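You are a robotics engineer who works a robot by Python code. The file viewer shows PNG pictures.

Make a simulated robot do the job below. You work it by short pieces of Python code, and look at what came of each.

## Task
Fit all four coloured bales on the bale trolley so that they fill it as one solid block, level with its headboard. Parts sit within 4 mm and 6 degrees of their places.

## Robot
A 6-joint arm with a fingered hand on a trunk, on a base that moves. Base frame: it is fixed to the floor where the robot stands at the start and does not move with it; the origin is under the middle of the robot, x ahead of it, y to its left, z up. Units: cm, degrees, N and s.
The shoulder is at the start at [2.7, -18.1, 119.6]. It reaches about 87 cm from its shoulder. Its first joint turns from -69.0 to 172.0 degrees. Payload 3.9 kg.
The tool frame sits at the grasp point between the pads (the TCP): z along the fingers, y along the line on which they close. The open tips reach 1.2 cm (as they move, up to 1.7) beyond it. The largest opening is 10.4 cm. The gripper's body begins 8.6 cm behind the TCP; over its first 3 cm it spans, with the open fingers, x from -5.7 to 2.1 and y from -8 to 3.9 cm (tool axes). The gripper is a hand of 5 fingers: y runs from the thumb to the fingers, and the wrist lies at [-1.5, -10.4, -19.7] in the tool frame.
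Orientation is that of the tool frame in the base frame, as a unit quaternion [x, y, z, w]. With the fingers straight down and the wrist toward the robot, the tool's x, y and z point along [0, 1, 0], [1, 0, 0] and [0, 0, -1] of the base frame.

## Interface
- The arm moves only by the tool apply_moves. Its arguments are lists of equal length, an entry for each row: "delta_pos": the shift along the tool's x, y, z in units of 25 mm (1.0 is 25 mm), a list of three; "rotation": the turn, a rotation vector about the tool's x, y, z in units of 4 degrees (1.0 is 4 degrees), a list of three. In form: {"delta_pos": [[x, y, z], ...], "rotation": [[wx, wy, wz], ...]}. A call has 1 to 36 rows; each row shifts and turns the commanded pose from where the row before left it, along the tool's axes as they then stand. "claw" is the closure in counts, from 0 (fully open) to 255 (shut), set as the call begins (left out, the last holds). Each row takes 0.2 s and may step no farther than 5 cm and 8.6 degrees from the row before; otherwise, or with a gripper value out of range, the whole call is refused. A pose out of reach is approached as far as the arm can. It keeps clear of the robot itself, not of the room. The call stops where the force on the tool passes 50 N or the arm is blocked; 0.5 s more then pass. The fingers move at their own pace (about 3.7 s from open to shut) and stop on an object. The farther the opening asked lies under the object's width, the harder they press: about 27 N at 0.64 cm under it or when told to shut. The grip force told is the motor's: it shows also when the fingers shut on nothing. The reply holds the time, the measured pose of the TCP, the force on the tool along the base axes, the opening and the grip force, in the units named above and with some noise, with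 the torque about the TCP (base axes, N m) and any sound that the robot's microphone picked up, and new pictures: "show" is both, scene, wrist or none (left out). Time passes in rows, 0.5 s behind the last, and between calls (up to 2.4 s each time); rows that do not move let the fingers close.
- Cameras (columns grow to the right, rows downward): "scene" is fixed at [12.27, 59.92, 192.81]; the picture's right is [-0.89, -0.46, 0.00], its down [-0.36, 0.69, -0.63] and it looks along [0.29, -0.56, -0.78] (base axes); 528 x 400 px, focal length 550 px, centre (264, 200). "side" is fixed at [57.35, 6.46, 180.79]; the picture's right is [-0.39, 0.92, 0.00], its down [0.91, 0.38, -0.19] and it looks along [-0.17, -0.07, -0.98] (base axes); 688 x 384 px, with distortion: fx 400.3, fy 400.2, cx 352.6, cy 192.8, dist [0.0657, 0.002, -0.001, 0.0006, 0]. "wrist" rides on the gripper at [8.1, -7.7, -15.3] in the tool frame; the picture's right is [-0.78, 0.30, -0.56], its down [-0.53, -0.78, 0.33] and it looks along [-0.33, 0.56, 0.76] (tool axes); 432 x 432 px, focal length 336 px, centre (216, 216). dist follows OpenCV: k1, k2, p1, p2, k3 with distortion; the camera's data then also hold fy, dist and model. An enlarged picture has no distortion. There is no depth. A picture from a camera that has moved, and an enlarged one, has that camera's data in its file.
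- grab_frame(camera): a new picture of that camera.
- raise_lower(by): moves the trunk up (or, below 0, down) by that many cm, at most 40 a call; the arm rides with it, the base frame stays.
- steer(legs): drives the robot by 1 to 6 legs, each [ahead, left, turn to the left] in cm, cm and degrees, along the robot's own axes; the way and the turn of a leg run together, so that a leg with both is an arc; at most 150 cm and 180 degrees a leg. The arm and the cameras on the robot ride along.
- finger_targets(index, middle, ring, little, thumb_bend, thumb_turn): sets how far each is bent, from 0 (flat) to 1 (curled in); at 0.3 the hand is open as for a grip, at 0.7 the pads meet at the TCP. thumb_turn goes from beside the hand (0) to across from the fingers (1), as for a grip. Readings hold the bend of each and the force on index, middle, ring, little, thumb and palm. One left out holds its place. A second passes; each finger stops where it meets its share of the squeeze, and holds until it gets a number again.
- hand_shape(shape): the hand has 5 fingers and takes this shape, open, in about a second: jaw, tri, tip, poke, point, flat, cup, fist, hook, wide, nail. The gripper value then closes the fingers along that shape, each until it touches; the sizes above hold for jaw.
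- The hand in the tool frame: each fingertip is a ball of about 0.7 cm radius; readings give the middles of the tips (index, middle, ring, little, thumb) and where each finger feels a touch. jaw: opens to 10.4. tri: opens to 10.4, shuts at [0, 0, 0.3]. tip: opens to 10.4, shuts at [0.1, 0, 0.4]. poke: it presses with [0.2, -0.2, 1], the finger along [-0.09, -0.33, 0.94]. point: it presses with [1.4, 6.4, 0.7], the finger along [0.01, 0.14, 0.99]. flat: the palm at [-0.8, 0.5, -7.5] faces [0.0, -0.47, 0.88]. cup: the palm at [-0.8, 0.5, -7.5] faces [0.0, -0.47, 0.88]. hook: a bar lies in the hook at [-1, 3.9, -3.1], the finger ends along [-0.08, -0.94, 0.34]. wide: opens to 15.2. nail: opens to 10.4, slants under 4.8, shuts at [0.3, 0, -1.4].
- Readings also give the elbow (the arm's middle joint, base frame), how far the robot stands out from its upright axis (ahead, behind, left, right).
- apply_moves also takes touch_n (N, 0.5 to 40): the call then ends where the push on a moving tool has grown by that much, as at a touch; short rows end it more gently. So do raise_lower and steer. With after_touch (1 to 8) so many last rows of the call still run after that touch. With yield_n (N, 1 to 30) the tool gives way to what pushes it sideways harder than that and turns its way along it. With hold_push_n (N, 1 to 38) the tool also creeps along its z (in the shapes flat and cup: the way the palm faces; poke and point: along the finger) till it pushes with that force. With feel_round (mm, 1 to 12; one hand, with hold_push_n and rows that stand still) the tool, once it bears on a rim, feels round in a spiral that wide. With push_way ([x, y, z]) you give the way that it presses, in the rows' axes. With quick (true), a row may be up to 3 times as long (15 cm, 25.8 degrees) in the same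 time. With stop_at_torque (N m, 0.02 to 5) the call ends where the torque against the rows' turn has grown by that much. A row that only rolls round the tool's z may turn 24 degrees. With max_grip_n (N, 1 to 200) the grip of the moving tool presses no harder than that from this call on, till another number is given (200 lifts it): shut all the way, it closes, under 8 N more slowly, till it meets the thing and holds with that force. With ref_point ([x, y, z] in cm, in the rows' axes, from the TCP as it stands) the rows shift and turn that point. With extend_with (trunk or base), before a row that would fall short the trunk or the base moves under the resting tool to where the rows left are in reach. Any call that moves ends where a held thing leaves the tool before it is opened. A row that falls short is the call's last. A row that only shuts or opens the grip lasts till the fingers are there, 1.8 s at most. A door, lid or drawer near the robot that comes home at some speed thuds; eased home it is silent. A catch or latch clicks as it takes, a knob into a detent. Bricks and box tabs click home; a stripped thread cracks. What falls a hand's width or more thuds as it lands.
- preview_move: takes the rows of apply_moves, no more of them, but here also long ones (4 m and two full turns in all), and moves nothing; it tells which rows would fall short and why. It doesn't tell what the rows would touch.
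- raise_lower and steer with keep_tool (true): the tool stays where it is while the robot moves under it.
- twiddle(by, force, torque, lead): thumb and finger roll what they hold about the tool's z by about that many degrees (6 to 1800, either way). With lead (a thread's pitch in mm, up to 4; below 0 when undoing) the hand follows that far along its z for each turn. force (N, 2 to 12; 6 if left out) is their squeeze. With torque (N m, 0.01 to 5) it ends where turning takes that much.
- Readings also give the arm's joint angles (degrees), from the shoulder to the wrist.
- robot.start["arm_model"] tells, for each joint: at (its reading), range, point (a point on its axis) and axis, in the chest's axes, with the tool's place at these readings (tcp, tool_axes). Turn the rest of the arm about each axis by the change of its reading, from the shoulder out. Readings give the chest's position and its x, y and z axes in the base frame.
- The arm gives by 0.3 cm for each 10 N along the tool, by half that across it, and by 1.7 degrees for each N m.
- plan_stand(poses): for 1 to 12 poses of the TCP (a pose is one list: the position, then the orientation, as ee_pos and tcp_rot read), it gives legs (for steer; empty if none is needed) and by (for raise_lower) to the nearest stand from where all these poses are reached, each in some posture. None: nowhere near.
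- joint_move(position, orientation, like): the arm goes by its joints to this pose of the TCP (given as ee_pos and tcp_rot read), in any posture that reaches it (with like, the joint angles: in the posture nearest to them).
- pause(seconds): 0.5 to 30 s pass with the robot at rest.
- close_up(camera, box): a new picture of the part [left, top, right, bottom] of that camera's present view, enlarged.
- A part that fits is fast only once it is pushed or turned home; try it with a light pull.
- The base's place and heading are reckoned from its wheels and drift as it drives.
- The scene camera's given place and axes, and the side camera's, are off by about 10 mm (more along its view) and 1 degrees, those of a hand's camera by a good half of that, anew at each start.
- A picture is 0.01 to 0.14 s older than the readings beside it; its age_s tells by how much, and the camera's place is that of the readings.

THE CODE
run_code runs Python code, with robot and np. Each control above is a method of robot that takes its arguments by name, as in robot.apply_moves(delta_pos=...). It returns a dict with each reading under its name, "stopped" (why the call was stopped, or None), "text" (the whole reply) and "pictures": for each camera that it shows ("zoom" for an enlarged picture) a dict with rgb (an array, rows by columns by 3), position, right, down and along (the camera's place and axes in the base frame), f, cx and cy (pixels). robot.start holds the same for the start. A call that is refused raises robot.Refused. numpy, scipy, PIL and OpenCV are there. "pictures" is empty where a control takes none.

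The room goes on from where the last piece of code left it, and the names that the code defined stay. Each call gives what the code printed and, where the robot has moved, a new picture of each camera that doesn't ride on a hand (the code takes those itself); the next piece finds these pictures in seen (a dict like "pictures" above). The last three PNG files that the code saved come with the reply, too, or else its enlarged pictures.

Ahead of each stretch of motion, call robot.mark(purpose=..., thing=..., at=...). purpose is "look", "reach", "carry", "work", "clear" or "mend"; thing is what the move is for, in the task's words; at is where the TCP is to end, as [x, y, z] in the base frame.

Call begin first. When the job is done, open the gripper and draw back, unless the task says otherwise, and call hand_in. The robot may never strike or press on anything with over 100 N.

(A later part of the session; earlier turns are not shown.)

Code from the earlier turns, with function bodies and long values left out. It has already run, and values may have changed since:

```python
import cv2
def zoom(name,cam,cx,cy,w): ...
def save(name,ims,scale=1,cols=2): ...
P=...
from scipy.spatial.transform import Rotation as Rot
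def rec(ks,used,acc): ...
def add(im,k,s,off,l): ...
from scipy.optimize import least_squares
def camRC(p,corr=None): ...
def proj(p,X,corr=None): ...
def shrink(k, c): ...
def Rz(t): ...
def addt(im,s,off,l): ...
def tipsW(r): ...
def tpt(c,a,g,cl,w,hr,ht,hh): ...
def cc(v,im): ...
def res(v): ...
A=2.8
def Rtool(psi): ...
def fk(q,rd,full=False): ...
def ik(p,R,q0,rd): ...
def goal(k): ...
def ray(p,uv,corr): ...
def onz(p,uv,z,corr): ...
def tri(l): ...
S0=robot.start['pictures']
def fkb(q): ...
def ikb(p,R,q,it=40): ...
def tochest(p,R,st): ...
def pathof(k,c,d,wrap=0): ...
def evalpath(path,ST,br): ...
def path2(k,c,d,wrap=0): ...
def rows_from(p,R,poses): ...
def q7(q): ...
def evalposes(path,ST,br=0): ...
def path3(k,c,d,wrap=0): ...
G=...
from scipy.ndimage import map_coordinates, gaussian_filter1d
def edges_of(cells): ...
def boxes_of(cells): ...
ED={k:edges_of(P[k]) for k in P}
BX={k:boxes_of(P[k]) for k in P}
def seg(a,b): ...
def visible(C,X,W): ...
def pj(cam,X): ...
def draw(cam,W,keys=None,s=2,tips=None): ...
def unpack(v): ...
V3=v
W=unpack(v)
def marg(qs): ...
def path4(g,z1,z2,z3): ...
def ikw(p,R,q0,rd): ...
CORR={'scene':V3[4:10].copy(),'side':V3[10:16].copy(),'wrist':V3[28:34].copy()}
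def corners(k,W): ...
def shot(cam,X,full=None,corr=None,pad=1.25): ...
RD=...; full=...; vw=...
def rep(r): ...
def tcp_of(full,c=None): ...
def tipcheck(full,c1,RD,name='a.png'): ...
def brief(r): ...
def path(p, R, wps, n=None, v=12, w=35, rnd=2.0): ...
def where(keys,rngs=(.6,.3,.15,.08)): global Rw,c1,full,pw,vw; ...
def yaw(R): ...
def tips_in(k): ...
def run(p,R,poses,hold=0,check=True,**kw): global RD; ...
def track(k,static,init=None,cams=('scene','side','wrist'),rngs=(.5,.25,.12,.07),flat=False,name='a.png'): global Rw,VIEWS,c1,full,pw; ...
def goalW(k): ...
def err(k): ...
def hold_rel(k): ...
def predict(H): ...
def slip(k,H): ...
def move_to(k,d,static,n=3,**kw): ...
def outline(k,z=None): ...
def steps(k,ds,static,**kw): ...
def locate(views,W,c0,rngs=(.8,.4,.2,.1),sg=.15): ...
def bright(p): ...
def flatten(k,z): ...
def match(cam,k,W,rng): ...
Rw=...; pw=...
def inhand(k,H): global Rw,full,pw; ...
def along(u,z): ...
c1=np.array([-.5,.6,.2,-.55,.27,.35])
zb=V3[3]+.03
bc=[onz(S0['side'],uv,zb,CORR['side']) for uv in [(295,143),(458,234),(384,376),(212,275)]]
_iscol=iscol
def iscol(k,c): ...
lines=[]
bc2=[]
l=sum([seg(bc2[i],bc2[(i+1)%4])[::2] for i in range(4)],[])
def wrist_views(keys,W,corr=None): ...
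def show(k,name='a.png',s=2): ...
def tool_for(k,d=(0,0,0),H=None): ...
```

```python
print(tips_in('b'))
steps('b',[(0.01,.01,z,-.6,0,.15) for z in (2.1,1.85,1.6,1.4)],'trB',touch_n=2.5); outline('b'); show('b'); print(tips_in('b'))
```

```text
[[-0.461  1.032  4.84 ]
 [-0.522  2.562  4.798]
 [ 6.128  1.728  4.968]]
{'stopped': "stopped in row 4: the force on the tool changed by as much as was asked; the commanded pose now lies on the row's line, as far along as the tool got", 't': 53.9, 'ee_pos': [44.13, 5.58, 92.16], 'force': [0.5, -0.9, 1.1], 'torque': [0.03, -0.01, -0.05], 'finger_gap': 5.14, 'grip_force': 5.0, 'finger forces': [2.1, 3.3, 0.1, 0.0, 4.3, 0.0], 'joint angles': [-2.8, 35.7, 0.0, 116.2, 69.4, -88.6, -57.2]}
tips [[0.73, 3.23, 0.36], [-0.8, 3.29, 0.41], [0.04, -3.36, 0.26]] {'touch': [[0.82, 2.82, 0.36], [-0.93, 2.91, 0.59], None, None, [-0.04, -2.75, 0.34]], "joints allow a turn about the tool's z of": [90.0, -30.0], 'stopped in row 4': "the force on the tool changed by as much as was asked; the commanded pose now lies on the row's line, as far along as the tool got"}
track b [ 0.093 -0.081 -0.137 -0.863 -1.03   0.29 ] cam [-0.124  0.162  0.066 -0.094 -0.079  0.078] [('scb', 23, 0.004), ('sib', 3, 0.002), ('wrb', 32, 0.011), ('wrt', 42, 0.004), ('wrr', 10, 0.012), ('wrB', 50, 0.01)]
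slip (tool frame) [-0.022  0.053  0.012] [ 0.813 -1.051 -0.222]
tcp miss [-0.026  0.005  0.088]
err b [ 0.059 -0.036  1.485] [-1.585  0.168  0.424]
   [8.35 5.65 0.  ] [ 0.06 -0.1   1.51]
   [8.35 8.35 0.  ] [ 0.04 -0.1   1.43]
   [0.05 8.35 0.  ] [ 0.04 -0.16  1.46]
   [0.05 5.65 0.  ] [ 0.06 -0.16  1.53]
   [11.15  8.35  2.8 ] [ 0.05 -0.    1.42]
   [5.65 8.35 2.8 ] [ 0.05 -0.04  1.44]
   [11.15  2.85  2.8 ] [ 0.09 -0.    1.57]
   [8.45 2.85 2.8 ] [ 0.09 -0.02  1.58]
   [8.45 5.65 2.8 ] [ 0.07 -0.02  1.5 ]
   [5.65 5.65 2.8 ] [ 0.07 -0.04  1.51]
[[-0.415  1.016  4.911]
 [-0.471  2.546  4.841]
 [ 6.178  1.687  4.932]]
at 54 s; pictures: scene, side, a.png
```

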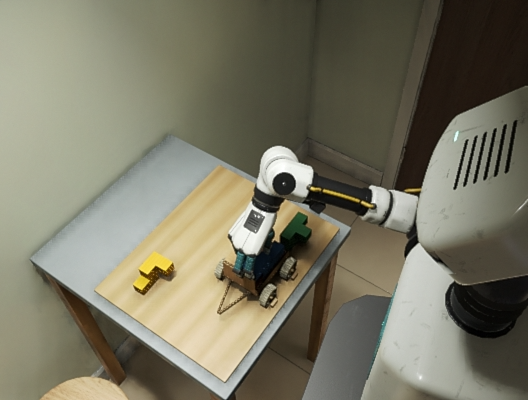

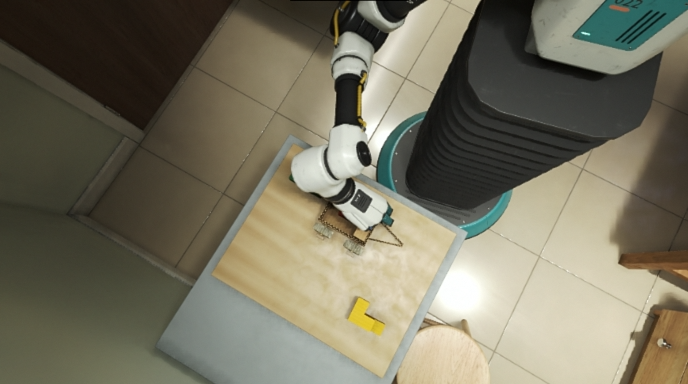

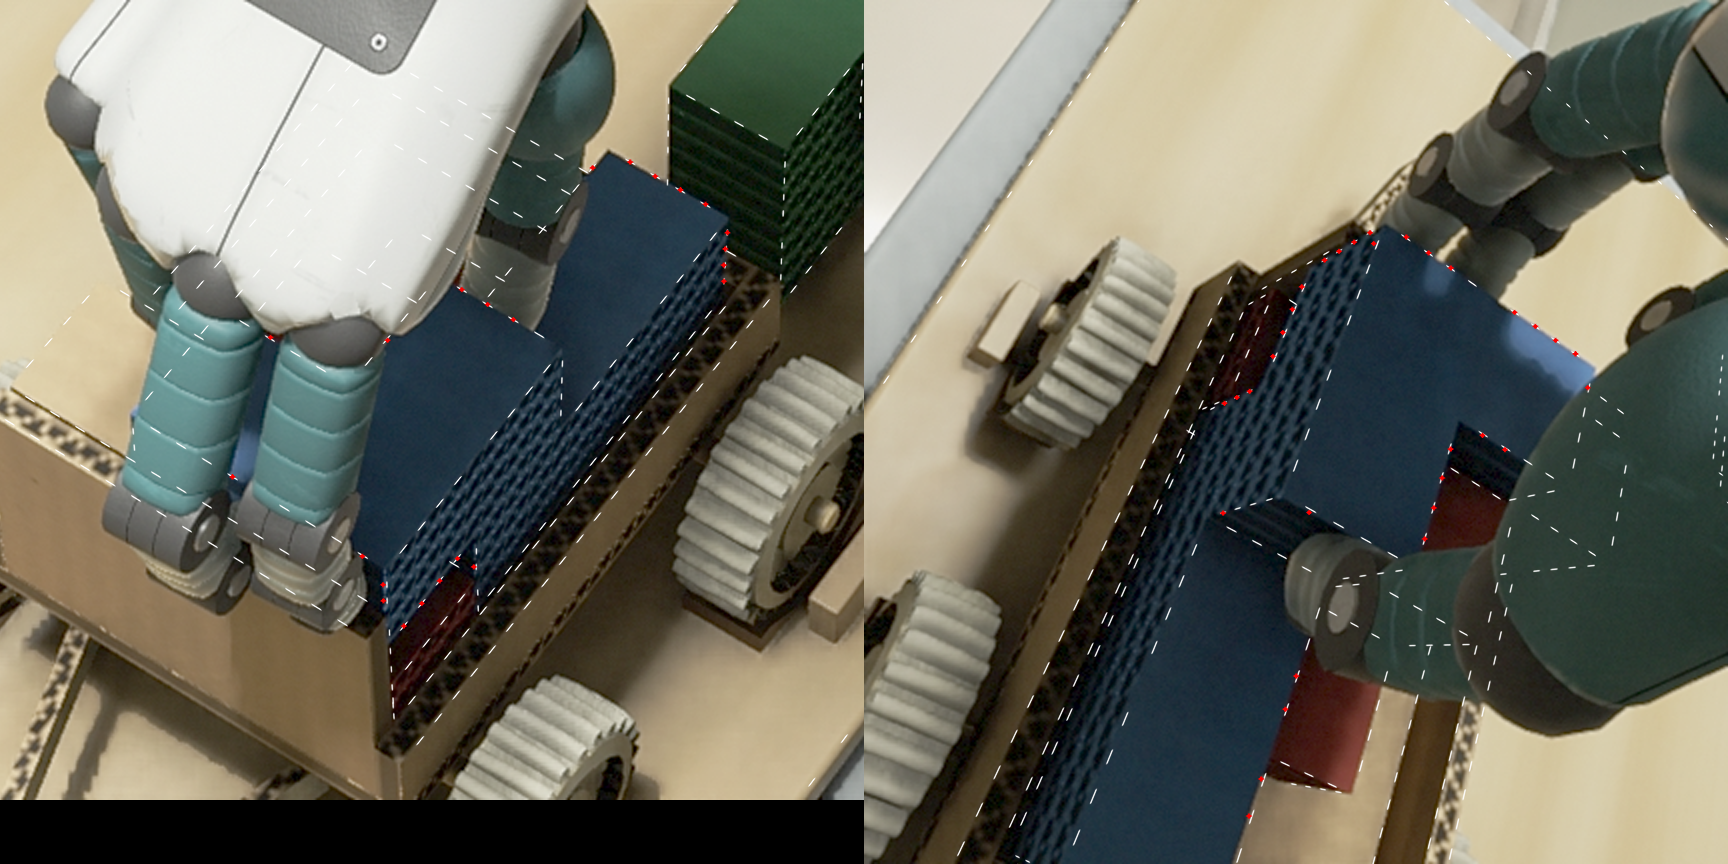

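```python
robot.mark(purpose='clear',thing='blue bale',at=(pw+[0,0,3]).tolist())
run(pw,Rw,[],hold=2,claw=92)
track('b','trB',goalW('b'),rngs=(.5,.25,.12,.07)); err('b'); outline('b'); show('b')
```

```text
{'stopped': None, 't': 55.4, 'ee_pos': [44.12, 5.58, 92.13], 'force': [0.3, 0.6, -0.6], 'torque': [0.01, 0.02, 0.01], 'finger_gap': 6.67, 'grip_force': 0.0, 'finger forces': [0.1, 0.0, 0.0, 0.1, 0.0, 0.0], 'joint angles': [-2.8, 35.6, 0.0, 116.2, 69.3, -88.7, -57.2]}
tips [[0.95, 3.96, 0.43], [-0.78, 4.04, 0.39], [-0.01, -4.08, 0.28]] {'mean force': [0.21, -0.01, 0.51], "joints allow a turn about the tool's z of": [90.0, -30.0]}
track b [ 0.04   0.054  0.129 -0.011  0.665 -0.004] cam [ 0.077 -0.119  0.029  0.153  0.143  0.062] [('scb', 23, 0.009), ('sib', 2, 0.01), ('wrb', 40, 0.02), ('wrt', 54, 0.011), ('wrr', 24, 0.009), ('wrB', 51, 0.01)]
err b [ 0.058 -0.033  0.128] [ 0.658  0.096 -0.004]
   [8.35 5.65 0.  ] [ 0.05 -0.    0.12]
   [8.35 8.35 0.  ] [ 0.05 -0.    0.15]
   [0.05 8.35 0.  ] [ 0.05 -0.    0.16]
   [0.05 5.65 0.  ] [ 0.05 -0.    0.13]
   [11.15  8.35  2.8 ] [ 0.06 -0.03  0.14]
   [5.65 8.35 2.8 ] [ 0.06 -0.03  0.15]
   [11.15  2.85  2.8 ] [ 0.06 -0.03  0.08]
   [8.45 2.85 2.8 ] [ 0.06 -0.03  0.08]
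   [8.45 5.65 2.8 ] [ 0.06 -0.03  0.11]
   [5.65 5.65 2.8 ] [ 0.06 -0.03  0.12]
at 55 s; pictures: scene, side, a.png
```

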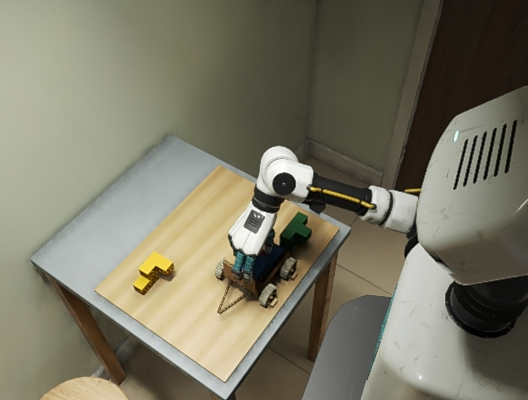

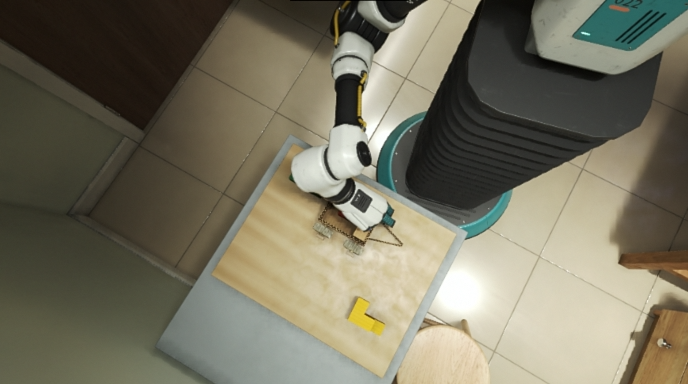

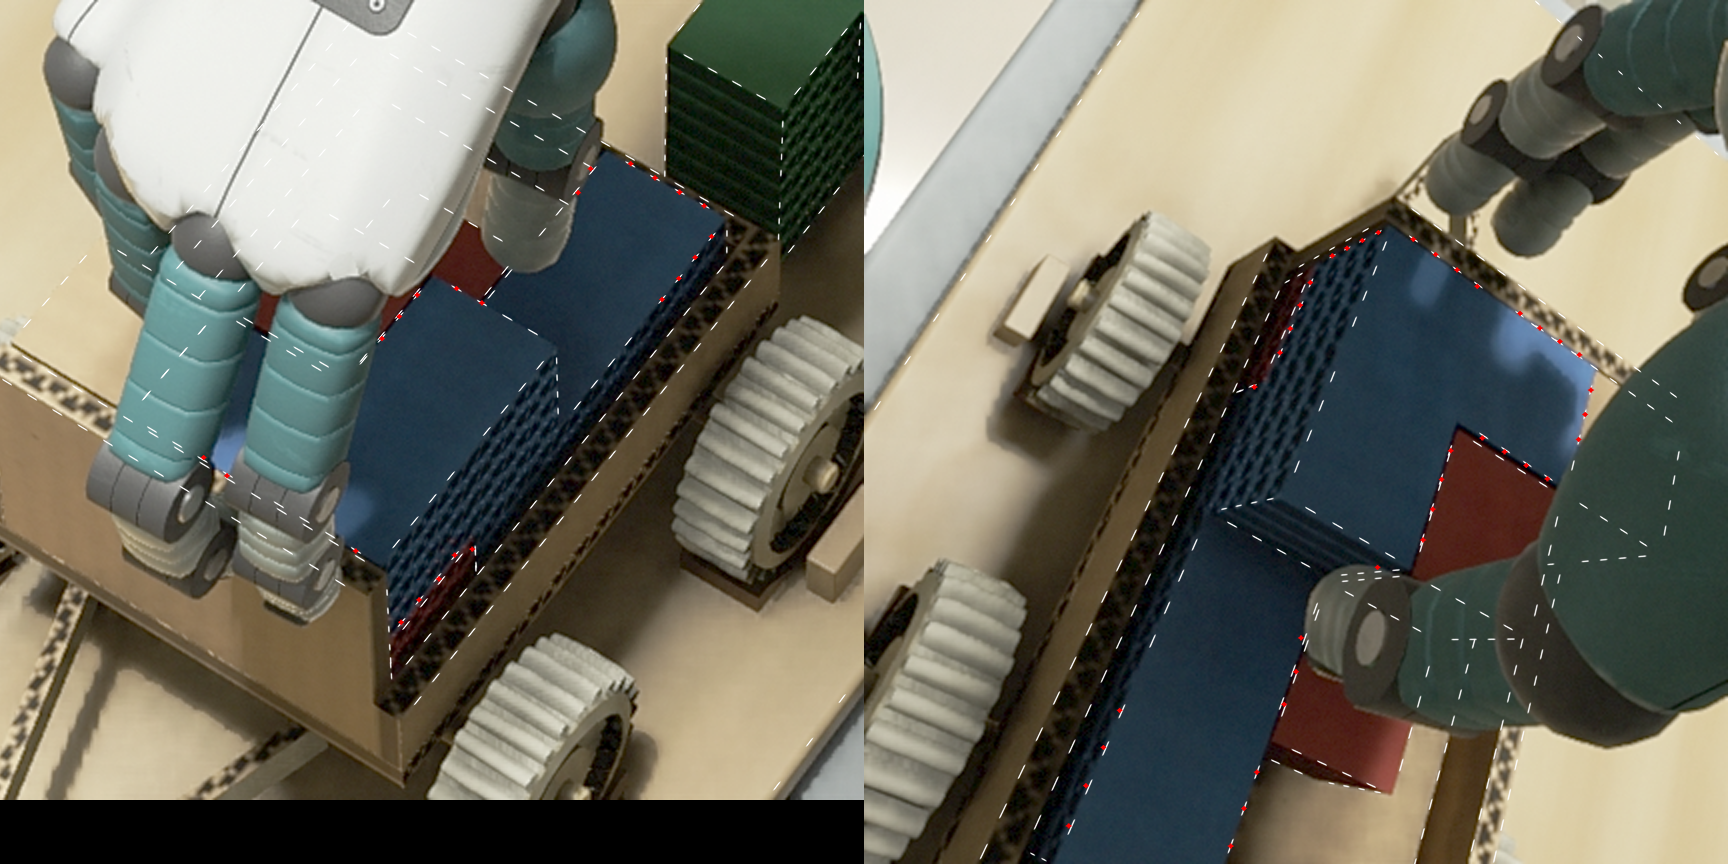

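```python
o,Ro=W['y']; gR=Rtool(yaw(Ro)); gp=o+Ro@[2.8,1.42,5.1]+gR[:,1]*.1
ps=path(pw,Rw,[(pw+[0,0,2.5],Rw),(np.r_[(pw+(gp-pw)*.5)[:2],94.6],gR),(gp+[0,0,4],gR),(gp+[0,0,.1],gR)],v=14,w=40)
dp,dr=rows_from(pw,Rw,ps); print(len(ps),robot.preview_move(delta_pos=dp,rotation=dr)['text'])
off=pw-np.array(RD['ee_pos']); print(off,RD['chest position'])
for dz in (0,-2,-3,-4):
    rd=dict(RD); rd['chest position']=np.array(RD['chest position'])+[0,0,dz]
    for p,psi in [(gp,yaw(Ro))]+path4(G[4],94,97,96.5)[2:]:
        q,e=ikw(p-off,Rtool(psi),[30,20,90,0,-80,0],rd); print(dz,q.round(0),round(e,2),round(marg(q)))
```

```text
14 would fall short: row 14 (row 14: the arm is stretched; short by 0.4 cm and 0.0 degrees; the last pose is in reach with the trunk moved by -15.0 cm; with extend_with the robot looks for a place from which the rows are in reach)
fingertips at the last pose, as now bent (base frame): [[66.6, 17.5, 86.0], [68.3, 17.4, 86.0], [69.5, 12.5, 92.1], [70.6, 12.4, 92.7], [66.7, 9.3, 86.2]]
[ 0.062 -0.421  0.083] [3.9, 27.28, 134.82]
0 [ 52.   7.  31.  41. -81. -91.] 0.76 7
0 [ 19.  19. 101.  44. -90. -35.] 0.0 22
0 [-21.  35. 132.  12. -75.  36.] 0.0 12
0 [-21.  26. 124.   7. -67.  29.] 0.0 20
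-2 [ 57.   7.  23.  41. -80. -92.] 0.0 3
-2 [ 20.  19. 103.  44. -92. -33.] 0.0 22
-2 [-21.  39. 135.  14. -77.  40.] 0.0 9
-2 [-21.  28. 127.   9. -70.  31.] 0.0 17
-3 [ 54.   7.  32.  41. -84. -89.] 0.0 7
-3 [ 21.  20. 104.  45. -93. -32.] 0.0 22
-3 [-21.  42. 137.  16. -77.  42.] 0.0 7
-3 [-21.  30. 128.   9. -71.  32.] 0.0 16
-4 [ 52.   7.  37.  41. -87. -87.] 0.0 10
-4 [ 21.  20. 105.  45. -95. -31.] 0.0 20
-4 [-21.  45. 138.  17. -78.  45.] 0.0 6
-4 [-21.  32. 130.  10. -73.  34.] 0.0 14
at 55 s; pictures: scene, side
```

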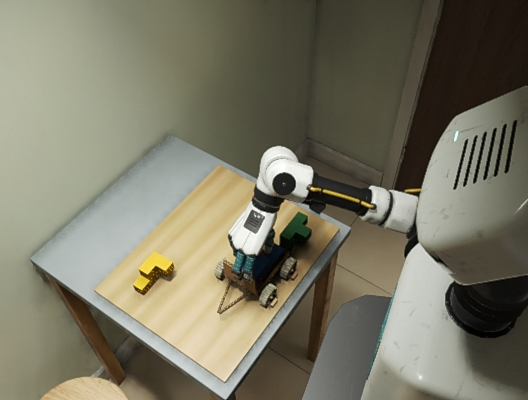

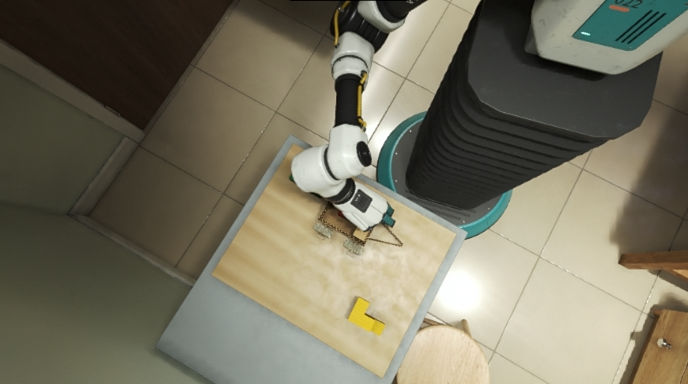

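```python
robot.mark(purpose='reach',thing='yellow bale',at=gp.tolist())
run(pw,Rw,path(pw,Rw,[(pw+[0,0,2.5],Rw),(np.r_[(pw+(gp-pw)*.55)[:2],94.6],gR),(gp+[0,0,3.6],gR)],v=14,w=40),claw=68)
where('yB'); print(tips_in('y'),pw-gp)
p=vw[0][0]; save('c.png',[draw(camRC(p,c1)+(bright(p),),W,s=1.6),draw(camRC(full,c1)+(bright(full),),W,s=1.6)])
track('b','',cams=('scene','side'),rngs=(.2,.1,.07),name='a.png'); err('b'); outline('b')
track('r','',cams=('scene','side'),rngs=(.2,.1,.07),name='b.png'); err('r'); outline('r')
```

```text
{'stopped': None, 't': 58.9, 'ee_pos': [67.24, 13.54, 89.95], 'force': [0.0, 0.3, -0.1], 'torque': [-0.01, -0.01, 0.0], 'finger_gap': 7.48, 'grip_force': 0.1, 'finger forces': [0.0, 0.0, 0.1, 0.1, 0.1, 0.0], 'joint angles': [50.7, 7.0, 0.0, 39.9, 41.0, -87.4, -85.6]}
tips [[0.93, 4.5, 0.41], [-0.83, 4.42, 0.38], [-0.04, -4.57, 0.28]] {"joints allow a turn about the tool's z of": [180.0, 0.0]}
locate [-0.531  0.758  0.075 -0.806 -0.155  0.193] 103 0.009531491818504573
tcp [67.34  13.109 90.12 ] off [ 0.218 -0.416  0.097] [ 0.467  0.009 -0.081]
[[ 7.423  2.188  8.363]
 [ 7.341  0.428  8.394]
 [-1.648  1.224  8.448]] [0.16  0.006 3.651]
track b [ 0.06  -0.061 -0.117 -0.568 -0.919 -0.129] cam [0. 0. 0. 0. 0. 0.] [('scb', 49, 0.01), ('sib', 26, 0.006)]
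err b [ 0.006 -0.1    0.014] [-0.326  0.541 -0.136]
   [8.35 5.65 0.  ] [-0.02 -0.12  0.  ]
   [8.35 8.35 0.  ] [-0.02 -0.12 -0.01]
   [0.05 8.35 0.  ] [-0.02 -0.1   0.06]
   [0.05 5.65 0.  ] [-0.02 -0.1   0.08]
   [11.15  8.35  2.8 ] [ 0.01 -0.11 -0.04]
   [5.65 8.35 2.8 ] [ 0.01 -0.1   0.01]
   [11.15  2.85  2.8 ] [-0.   -0.11 -0.01]
   [8.45 2.85 2.8 ] [-0.   -0.1   0.02]
   [8.45 5.65 2.8 ] [ 0.  -0.1  0. ]
   [5.65 5.65 2.8 ] [ 0.   -0.1   0.03]
track r [ 0.034 -0.029 -0.015 -0.293  0.039 -0.417] cam [0. 0. 0. 0. 0. 0.] [('scr', 27, 0.006), ('sir', 24, 0.006)]
err r [-0.029 -0.065  0.026] [0.002 0.296 0.045]
   [11.15  8.35  0.  ] [-0.04 -0.06  0.01]
   [8.45 8.35 0.  ] [-0.04 -0.06  0.02]
   [11.15  2.85  0.  ] [-0.04 -0.06  0.01]
   [2.85 5.55 0.  ] [-0.04 -0.07  0.05]
   [8.45 5.55 0.  ] [-0.04 -0.06  0.02]
   [2.85 2.85 0.  ] [-0.04 -0.07  0.05]
   [5.65 2.85 2.8 ] [-0.02 -0.07  0.04]
   [8.35 2.85 2.8 ] [-0.02 -0.06  0.02]
   [8.35 5.55 2.8 ] [-0.03 -0.06  0.02]
   [5.65 5.55 2.8 ] [-0.03 -0.07  0.04]
at 59 s; pictures: scene, side, c.png, a.png, b.png
```

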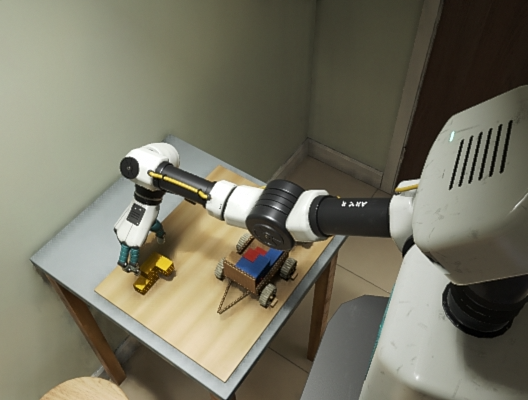

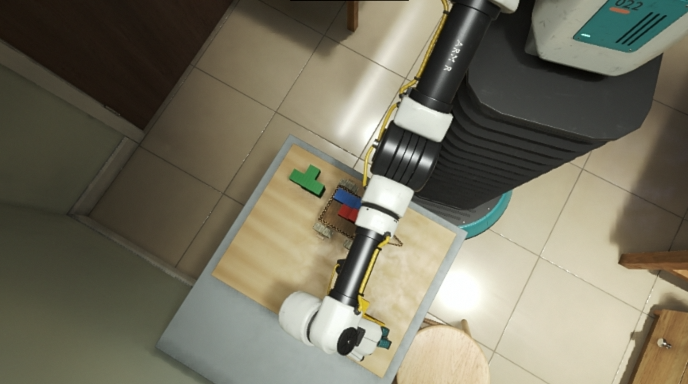

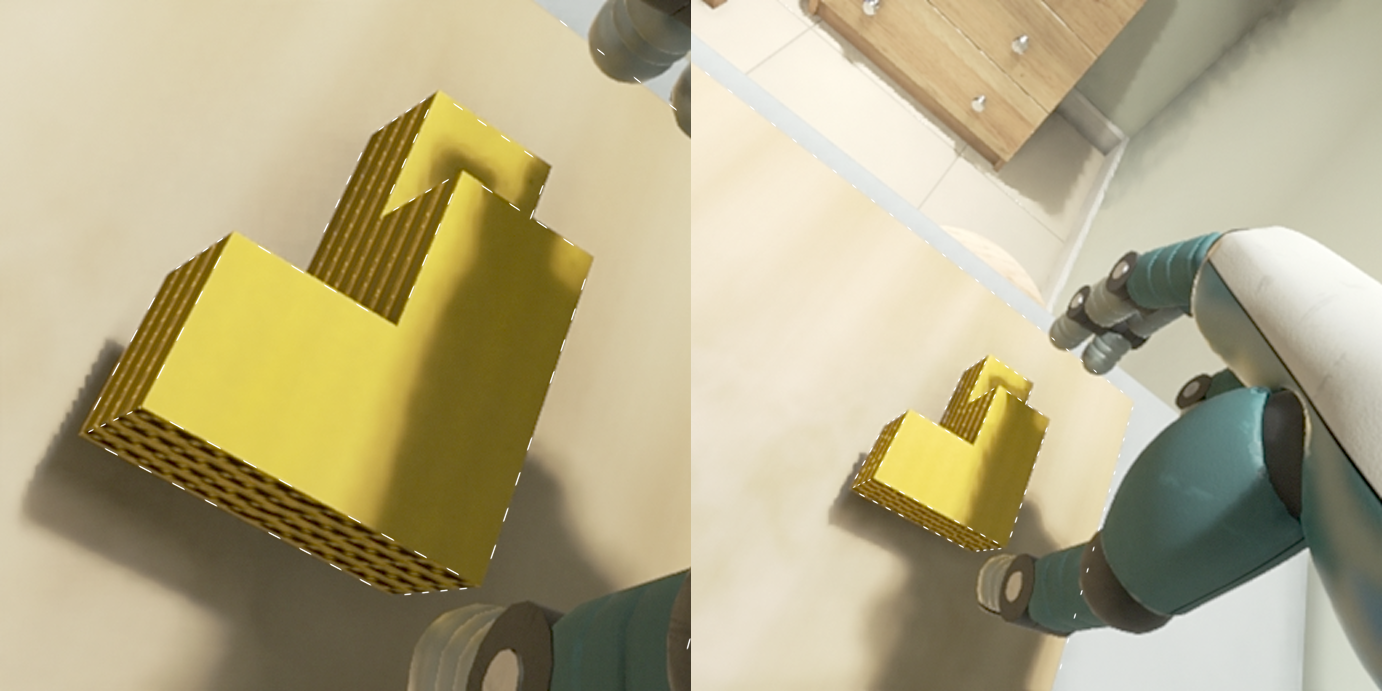

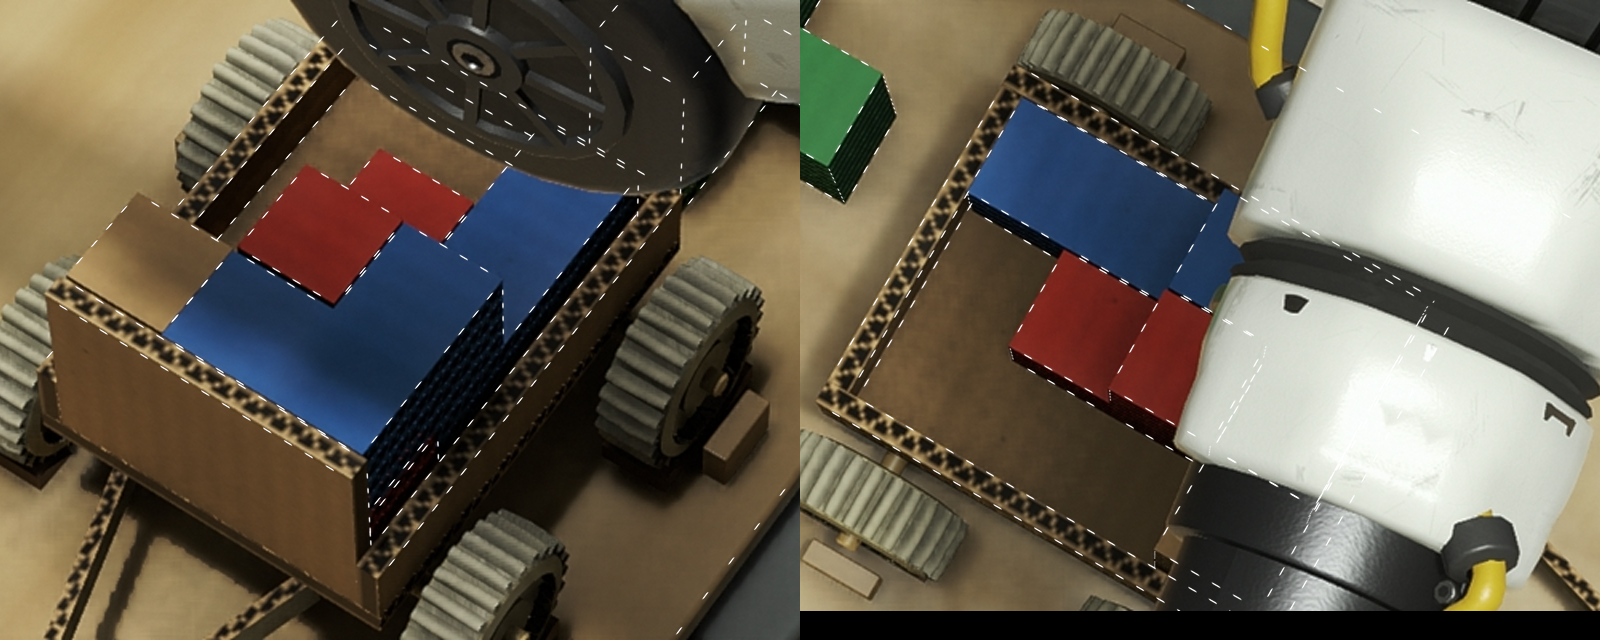

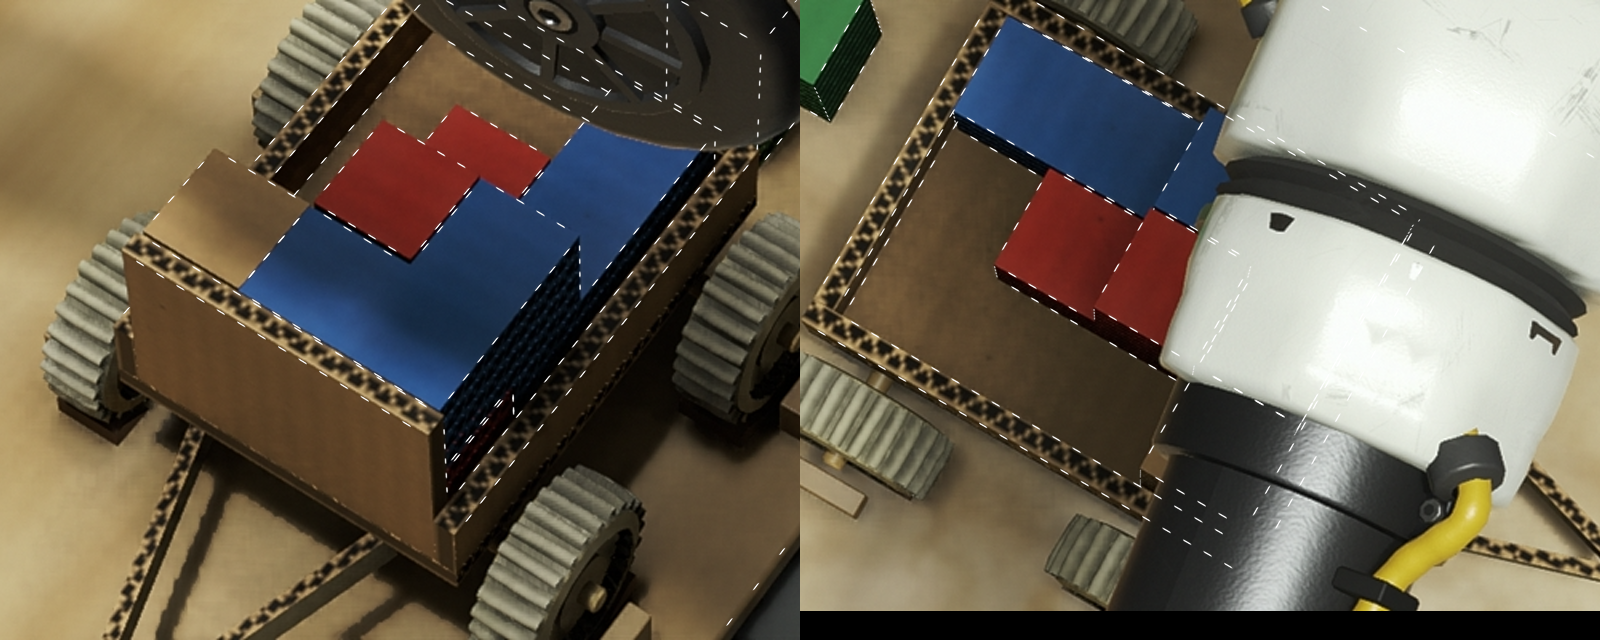

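```python
flatten('r',W['t'][0][2]+.03);flatten('b',W['t'][0][2]+.03)
RD=robot.raise_lower(by=-3.5); brief(RD); print(RD['chest position'])
where('yB'); print(tips_in('y'),pw-gp)
assert np.linalg.norm(pw-gp)<.8
run(pw,Rw,path(pw,Rw,[(gp,gR)],n=2),claw=100)
where('yB',rngs=(.3,.15,.08)); print(tips_in('y'),pw-gp)
tipcheck(full,c1,RD)
```

```text
{'stopped': None, 't': 60.1, 'ee_pos': [67.14, 13.38, 86.36], 'force': [-0.1, 0.0, -0.8], 'torque': [0.03, 0.02, -0.01], 'finger_gap': 7.48, 'grip_force': 0.1, 'finger forces': [0.0, 0.1, 0.0, 0.0, 0.1, 0.0], 'joint angles': [50.1, 7.2, 0.0, 41.3, 41.1, -87.8, -85.2]}
tips [[0.93, 4.5, 0.41], [-0.83, 4.42, 0.38], [-0.04, -4.57, 0.28]] {}
[4.33, 27.49, 131.46]
locate [-0.542  0.809  0.168 -0.939 -0.063  0.169] 93 0.00801837519726076
tcp [67.258 13.041 86.52 ] off [ 0.227 -0.38  -0.006] [0.539 0.127 0.006]
[[ 7.347  2.266  4.771]
 [ 7.267  0.506  4.798]
 [-1.724  1.297  4.841]] [ 0.079 -0.063  0.051]
{'stopped': None, 't': 60.9, 'ee_pos': [66.97, 13.51, 86.39], 'force': [0.2, -0.1, -0.4], 'torque': [0.02, 0.0, 0.01], 'finger_gap': 6.19, 'grip_force': 0.0, 'finger forces': [0.0, 0.1, 0.0, 0.1, 0.0, 0.0], 'joint angles': [49.6, 7.0, 0.0, 42.1, 40.7, -87.8, -85.0]}
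tips [[0.95, 4.01, 0.41], [-0.8, 3.7, 0.41], [0.04, -3.82, 0.28]] {"joints allow a turn about the tool's z of": [180.0, 0.0]}
locate [-0.549  0.797  0.211 -1.025 -0.082  0.192] 82 0.00633139753426442
tcp [67.196 13.136 86.414] off [ 0.227 -0.323 -0.026] [0.607 0.12  0.066]
[[ 6.944  2.355  4.635]
 [ 6.634  0.605  4.638]
 [-0.886  1.447  4.763]] [ 0.016  0.032 -0.055]
at 61 s; pictures: scene, side, a.png
```

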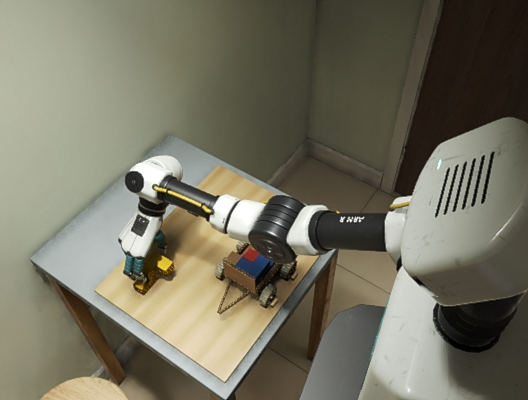

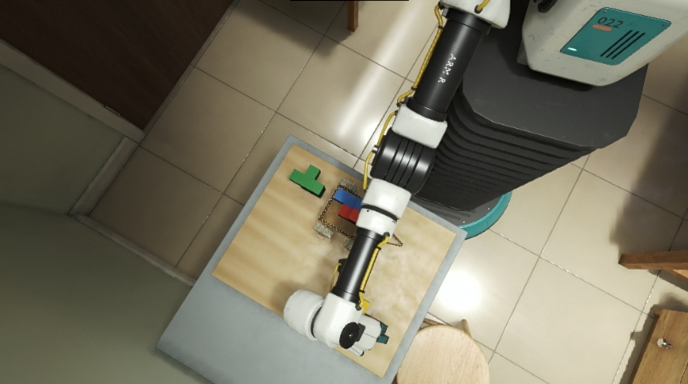

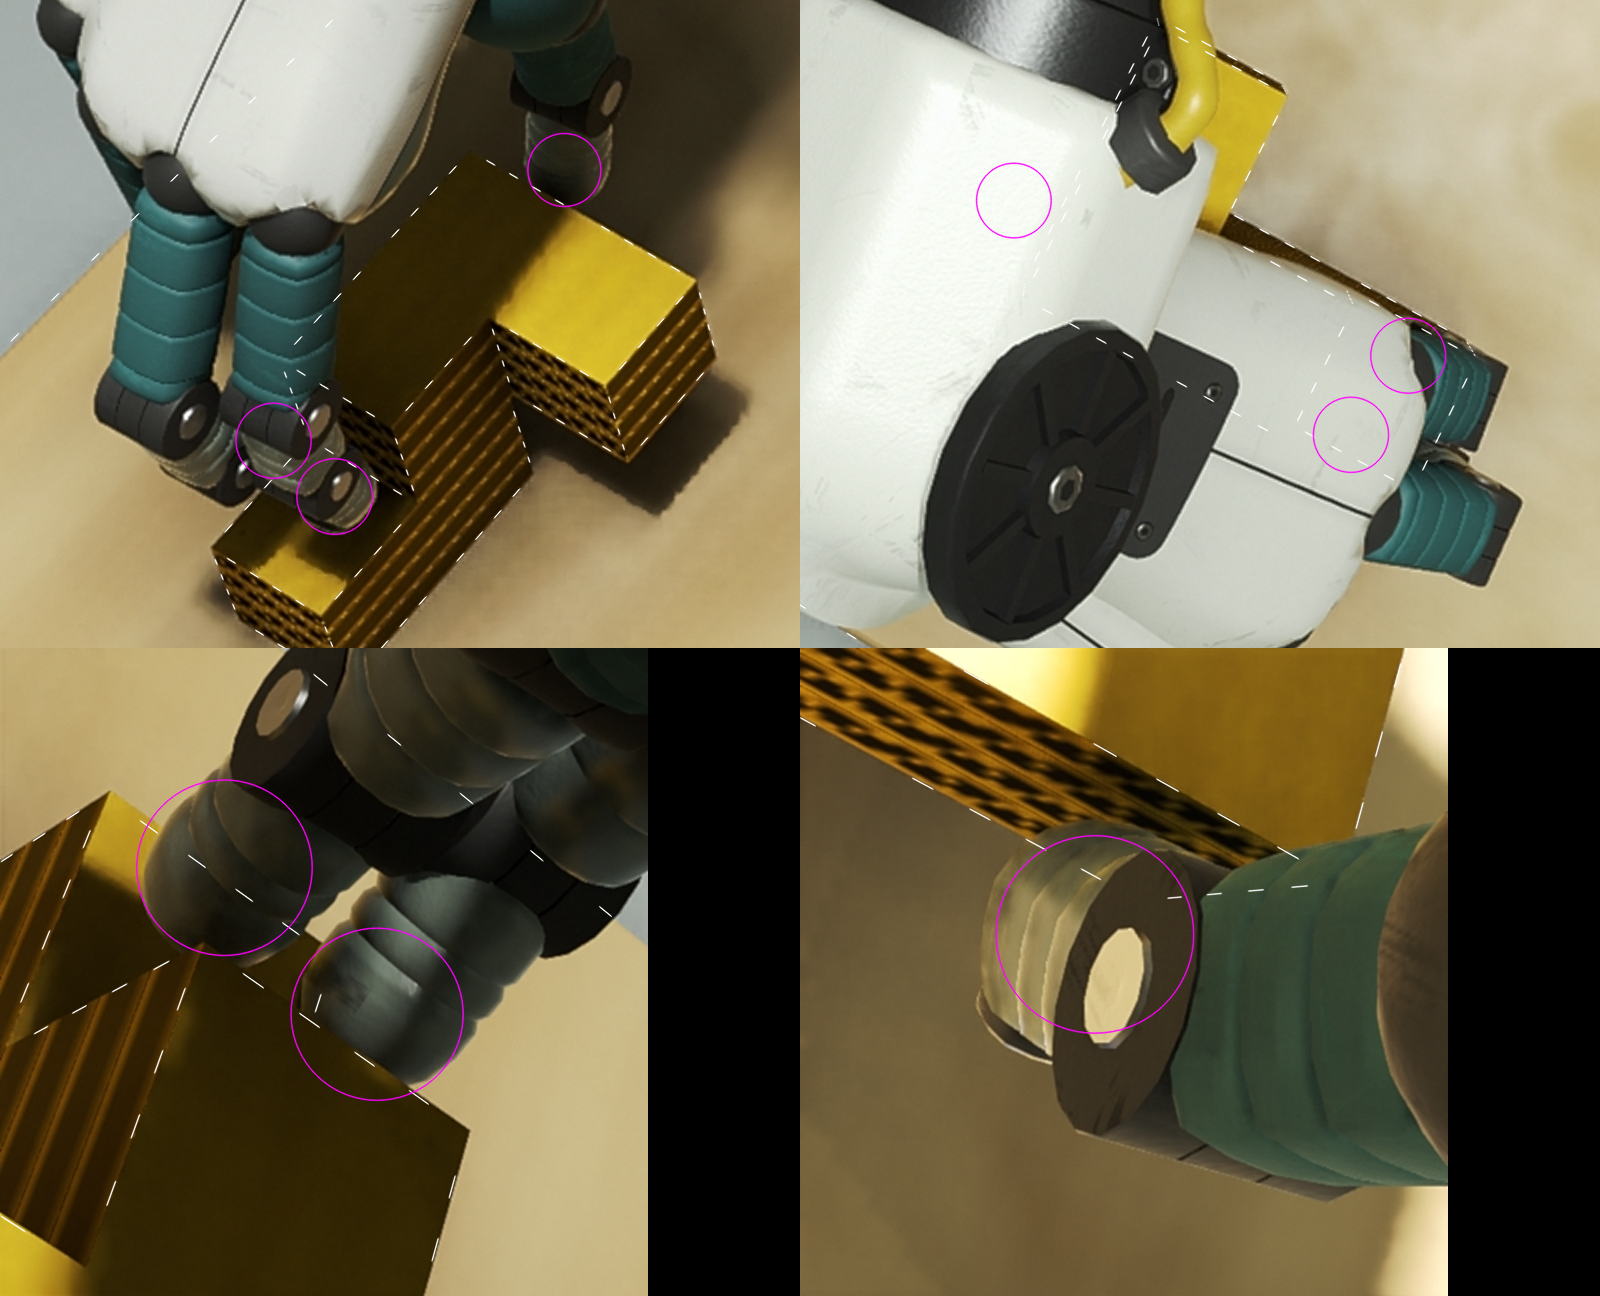

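```python
run(pw,Rw,[],hold=5,claw=132,max_grip_n=5)
track('y','B',rngs=(.3,.15,.07)); print(tips_in('y')); H=hold_rel('y')
assert min(RD['finger forces'][:2])>.8
robot.mark(purpose='carry',thing='yellow bale',at=tool_for('y')[0].tolist())
run(pw,Rw,path(pw,Rw,[(pw+[0,0,1.6],Rw)],n=4))
track('y','B',predict(H),rngs=(.3,.15,.07)); print(tips_in('y')); slip('y',H)
```

```text
{'stopped': None, 't': 62.9, 'ee_pos': [66.97, 13.51, 86.39], 'force': [0.0, -0.4, 0.6], 'torque': [0.02, 0.01, -0.02], 'finger_gap': 5.08, 'grip_force': 3.3, 'finger forces': [1.7, 2.0, 0.1, 0.1, 3.8, 0.0], 'joint angles': [49.6, 7.0, 0.0, 42.1, 40.7, -87.8, -85.0]}
tips [[0.88, 3.29, 0.39], [-0.86, 3.35, 0.37], [0.09, -3.37, 0.34]] {'mean force': [-0.03, 0.03, 0.13], 'touch': [[0.95, 2.68, 0.38], [-0.82, 2.81, 0.42], None, None, [0.07, -2.91, 0.3]], "joints allow a turn about the tool's z of": [180.0, 0.0]}
track y [-0.011  0.036 -0.001  0.052  0.003 -0.316] cam [-0.001  0.016  0.015 -0.051  0.025 -0.001] [('scy', 68, 0.011), ('siy', 15, 0.005), ('wry', 56, 0.007), ('wrB', 26, 0.002)]
[[ 6.191  2.286  4.64 ]
 [ 6.261  0.546  4.663]
 [-0.465  1.457  4.689]]
{'stopped': None, 't': 63.9, 'ee_pos': [67.02, 13.59, 87.97], 'force': [-0.1, -0.6, -0.3], 'torque': [0.0, 0.01, -0.01], 'finger_gap': 5.09, 'grip_force': 4.1, 'finger forces': [2.0, 2.0, 0.0, 0.0, 4.1, 0.0], 'joint angles': [48.3, 7.1, 0.0, 47.5, 40.8, -90.9, -82.3]}
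tips [[0.88, 3.29, 0.39], [-0.86, 3.35, 0.37], [0.04, -3.41, 0.25]] {'touch': [[0.85, 2.75, 0.39], [-0.88, 2.74, 0.49], None, None, [-0.03, -2.85, 0.35]], "joints allow a turn about the tool's z of": [180.0, -10.0]}
track y [-0.051 -0.066  0.049 -0.032 -0.698  0.14 ] cam [-0.053 -0.029 -0.09   0.074 -0.012 -0.   ] [('scy', 69, 0.015), ('siy', 14, 0.004), ('wry', 62, 0.008), ('wrB', 29, 0.002)]
[[ 6.201  2.285  4.638]
 [ 6.266  0.545  4.641]
 [-0.497  1.426  4.777]]
slip (tool frame) [-0.005 -0.008 -0.008] [-0.081 -0.667 -0.186]
at 64 s; pictures: scene, side, a.png
```

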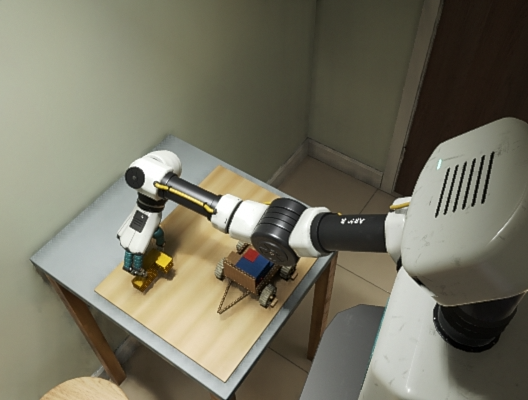

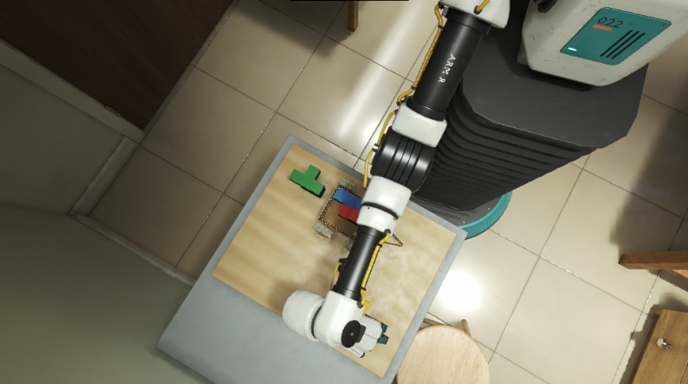

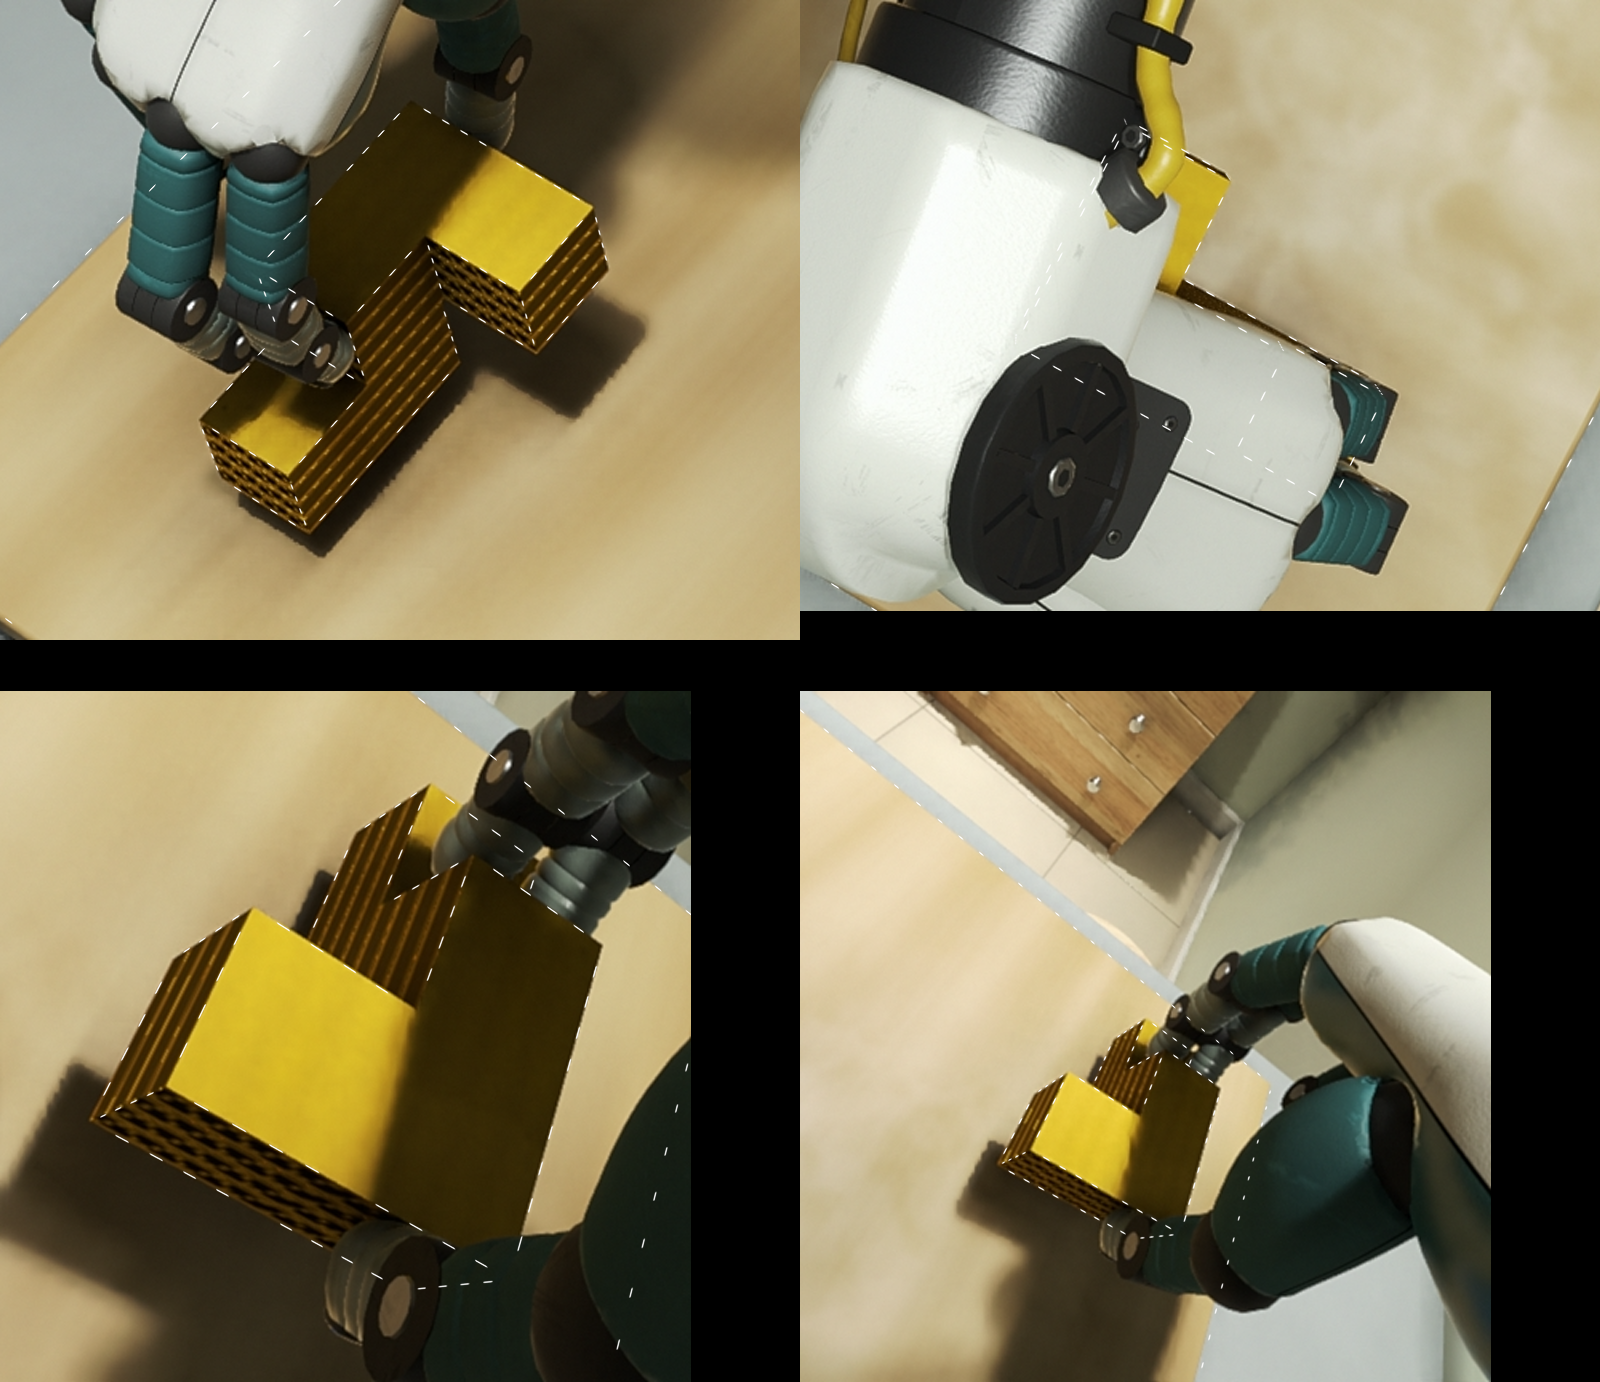

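```python
H=hold_rel('y')
e1=tool_for('y',(0,-5,4.5,0,0,12)); e2=tool_for('y',(-.2,-.3,3.7))
wps=[(np.r_[(pw+(e1[0]-pw)*.1)[:2],93.5],Rz(-6)@Rw),e1,e2]
ps=path(pw,Rw,wps,v=8,w=30,rnd=1.5); print(len(ps))
run(pw,Rw,ps)
c1=np.array([-.15,.4,.5,-.55,.2,.35])
track('y','trbB',predict(H),rngs=(.7,.4,.2,.1,.07)); err('y'); slip('y',H); print(pw-wps[-1][0]); print(tips_in('y')); outline('y')
```

```text
23
{'stopped': None, 't': 69.0, 'ee_pos': [44.33, -1.88, 94.74], 'force': [-0.6, -0.2, 0.0], 'torque': [-0.01, 0.03, 0.0], 'finger_gap': 5.11, 'grip_force': 3.4, 'finger forces': [1.9, 2.1, 0.1, 0.0, 4.0, 0.0], 'joint angles': [-20.7, 39.7, 0.0, 135.4, 14.2, -76.7, 40.0]}
tips [[0.88, 3.29, 0.39], [-0.86, 3.35, 0.37], [0.04, -3.41, 0.25]] {'touch': [[0.87, 2.71, 0.41], [-0.88, 2.7, 0.45], None, None, [0.0, -2.85, 0.37]], "joints allow a turn about the tool's z of": [80.0, -10.0]}
track y [ 0.083 -0.025  0.003 -0.215 -0.568  0.01 ] cam [-0.001 -0.017 -0.085 -0.059 -0.11  -0.14 ] [('scy', 62, 0.01), ('siy', 38, 0.008), ('wry', 64, 0.011), ('wrt', 85, 0.018), ('wrr', 30, 0.022), ('wrb', 50, 0.036), ('wrB', 44, 0.006)]
err y [-0.428 -0.062  4.102] [-0.611  0.939  0.159]
slip (tool frame) [-0.036  0.077  0.093] [-0.438 -0.153 -0.118]
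[-0.352 -0.118  0.496]
[[ 6.124  2.314  4.709]
 [ 6.185  0.574  4.707]
 [-0.574  1.468  4.897]]
   [2.75 0.05 0.  ] [-0.47 -0.09  4.14]
   [0.05 0.05 0.  ] [-0.46 -0.1   4.18]
   [2.75 5.55 0.  ] [-0.48 -0.09  4.08]
   [0.05 5.55 0.  ] [-0.48 -0.1   4.13]
   [0.05 8.35 2.8 ] [-0.44 -0.07  4.1 ]
   [0.05 2.85 2.8 ] [-0.43 -0.07  4.15]
   [5.55 8.35 2.8 ] [-0.44 -0.06  4.  ]
   [5.55 5.65 2.8 ] [-0.44 -0.06  4.03]
   [2.75 5.65 2.8 ] [-0.44 -0.06  4.08]
   [2.75 2.85 2.8 ] [-0.43 -0.06  4.11]
at 69 s; pictures: scene, side, a.png
```

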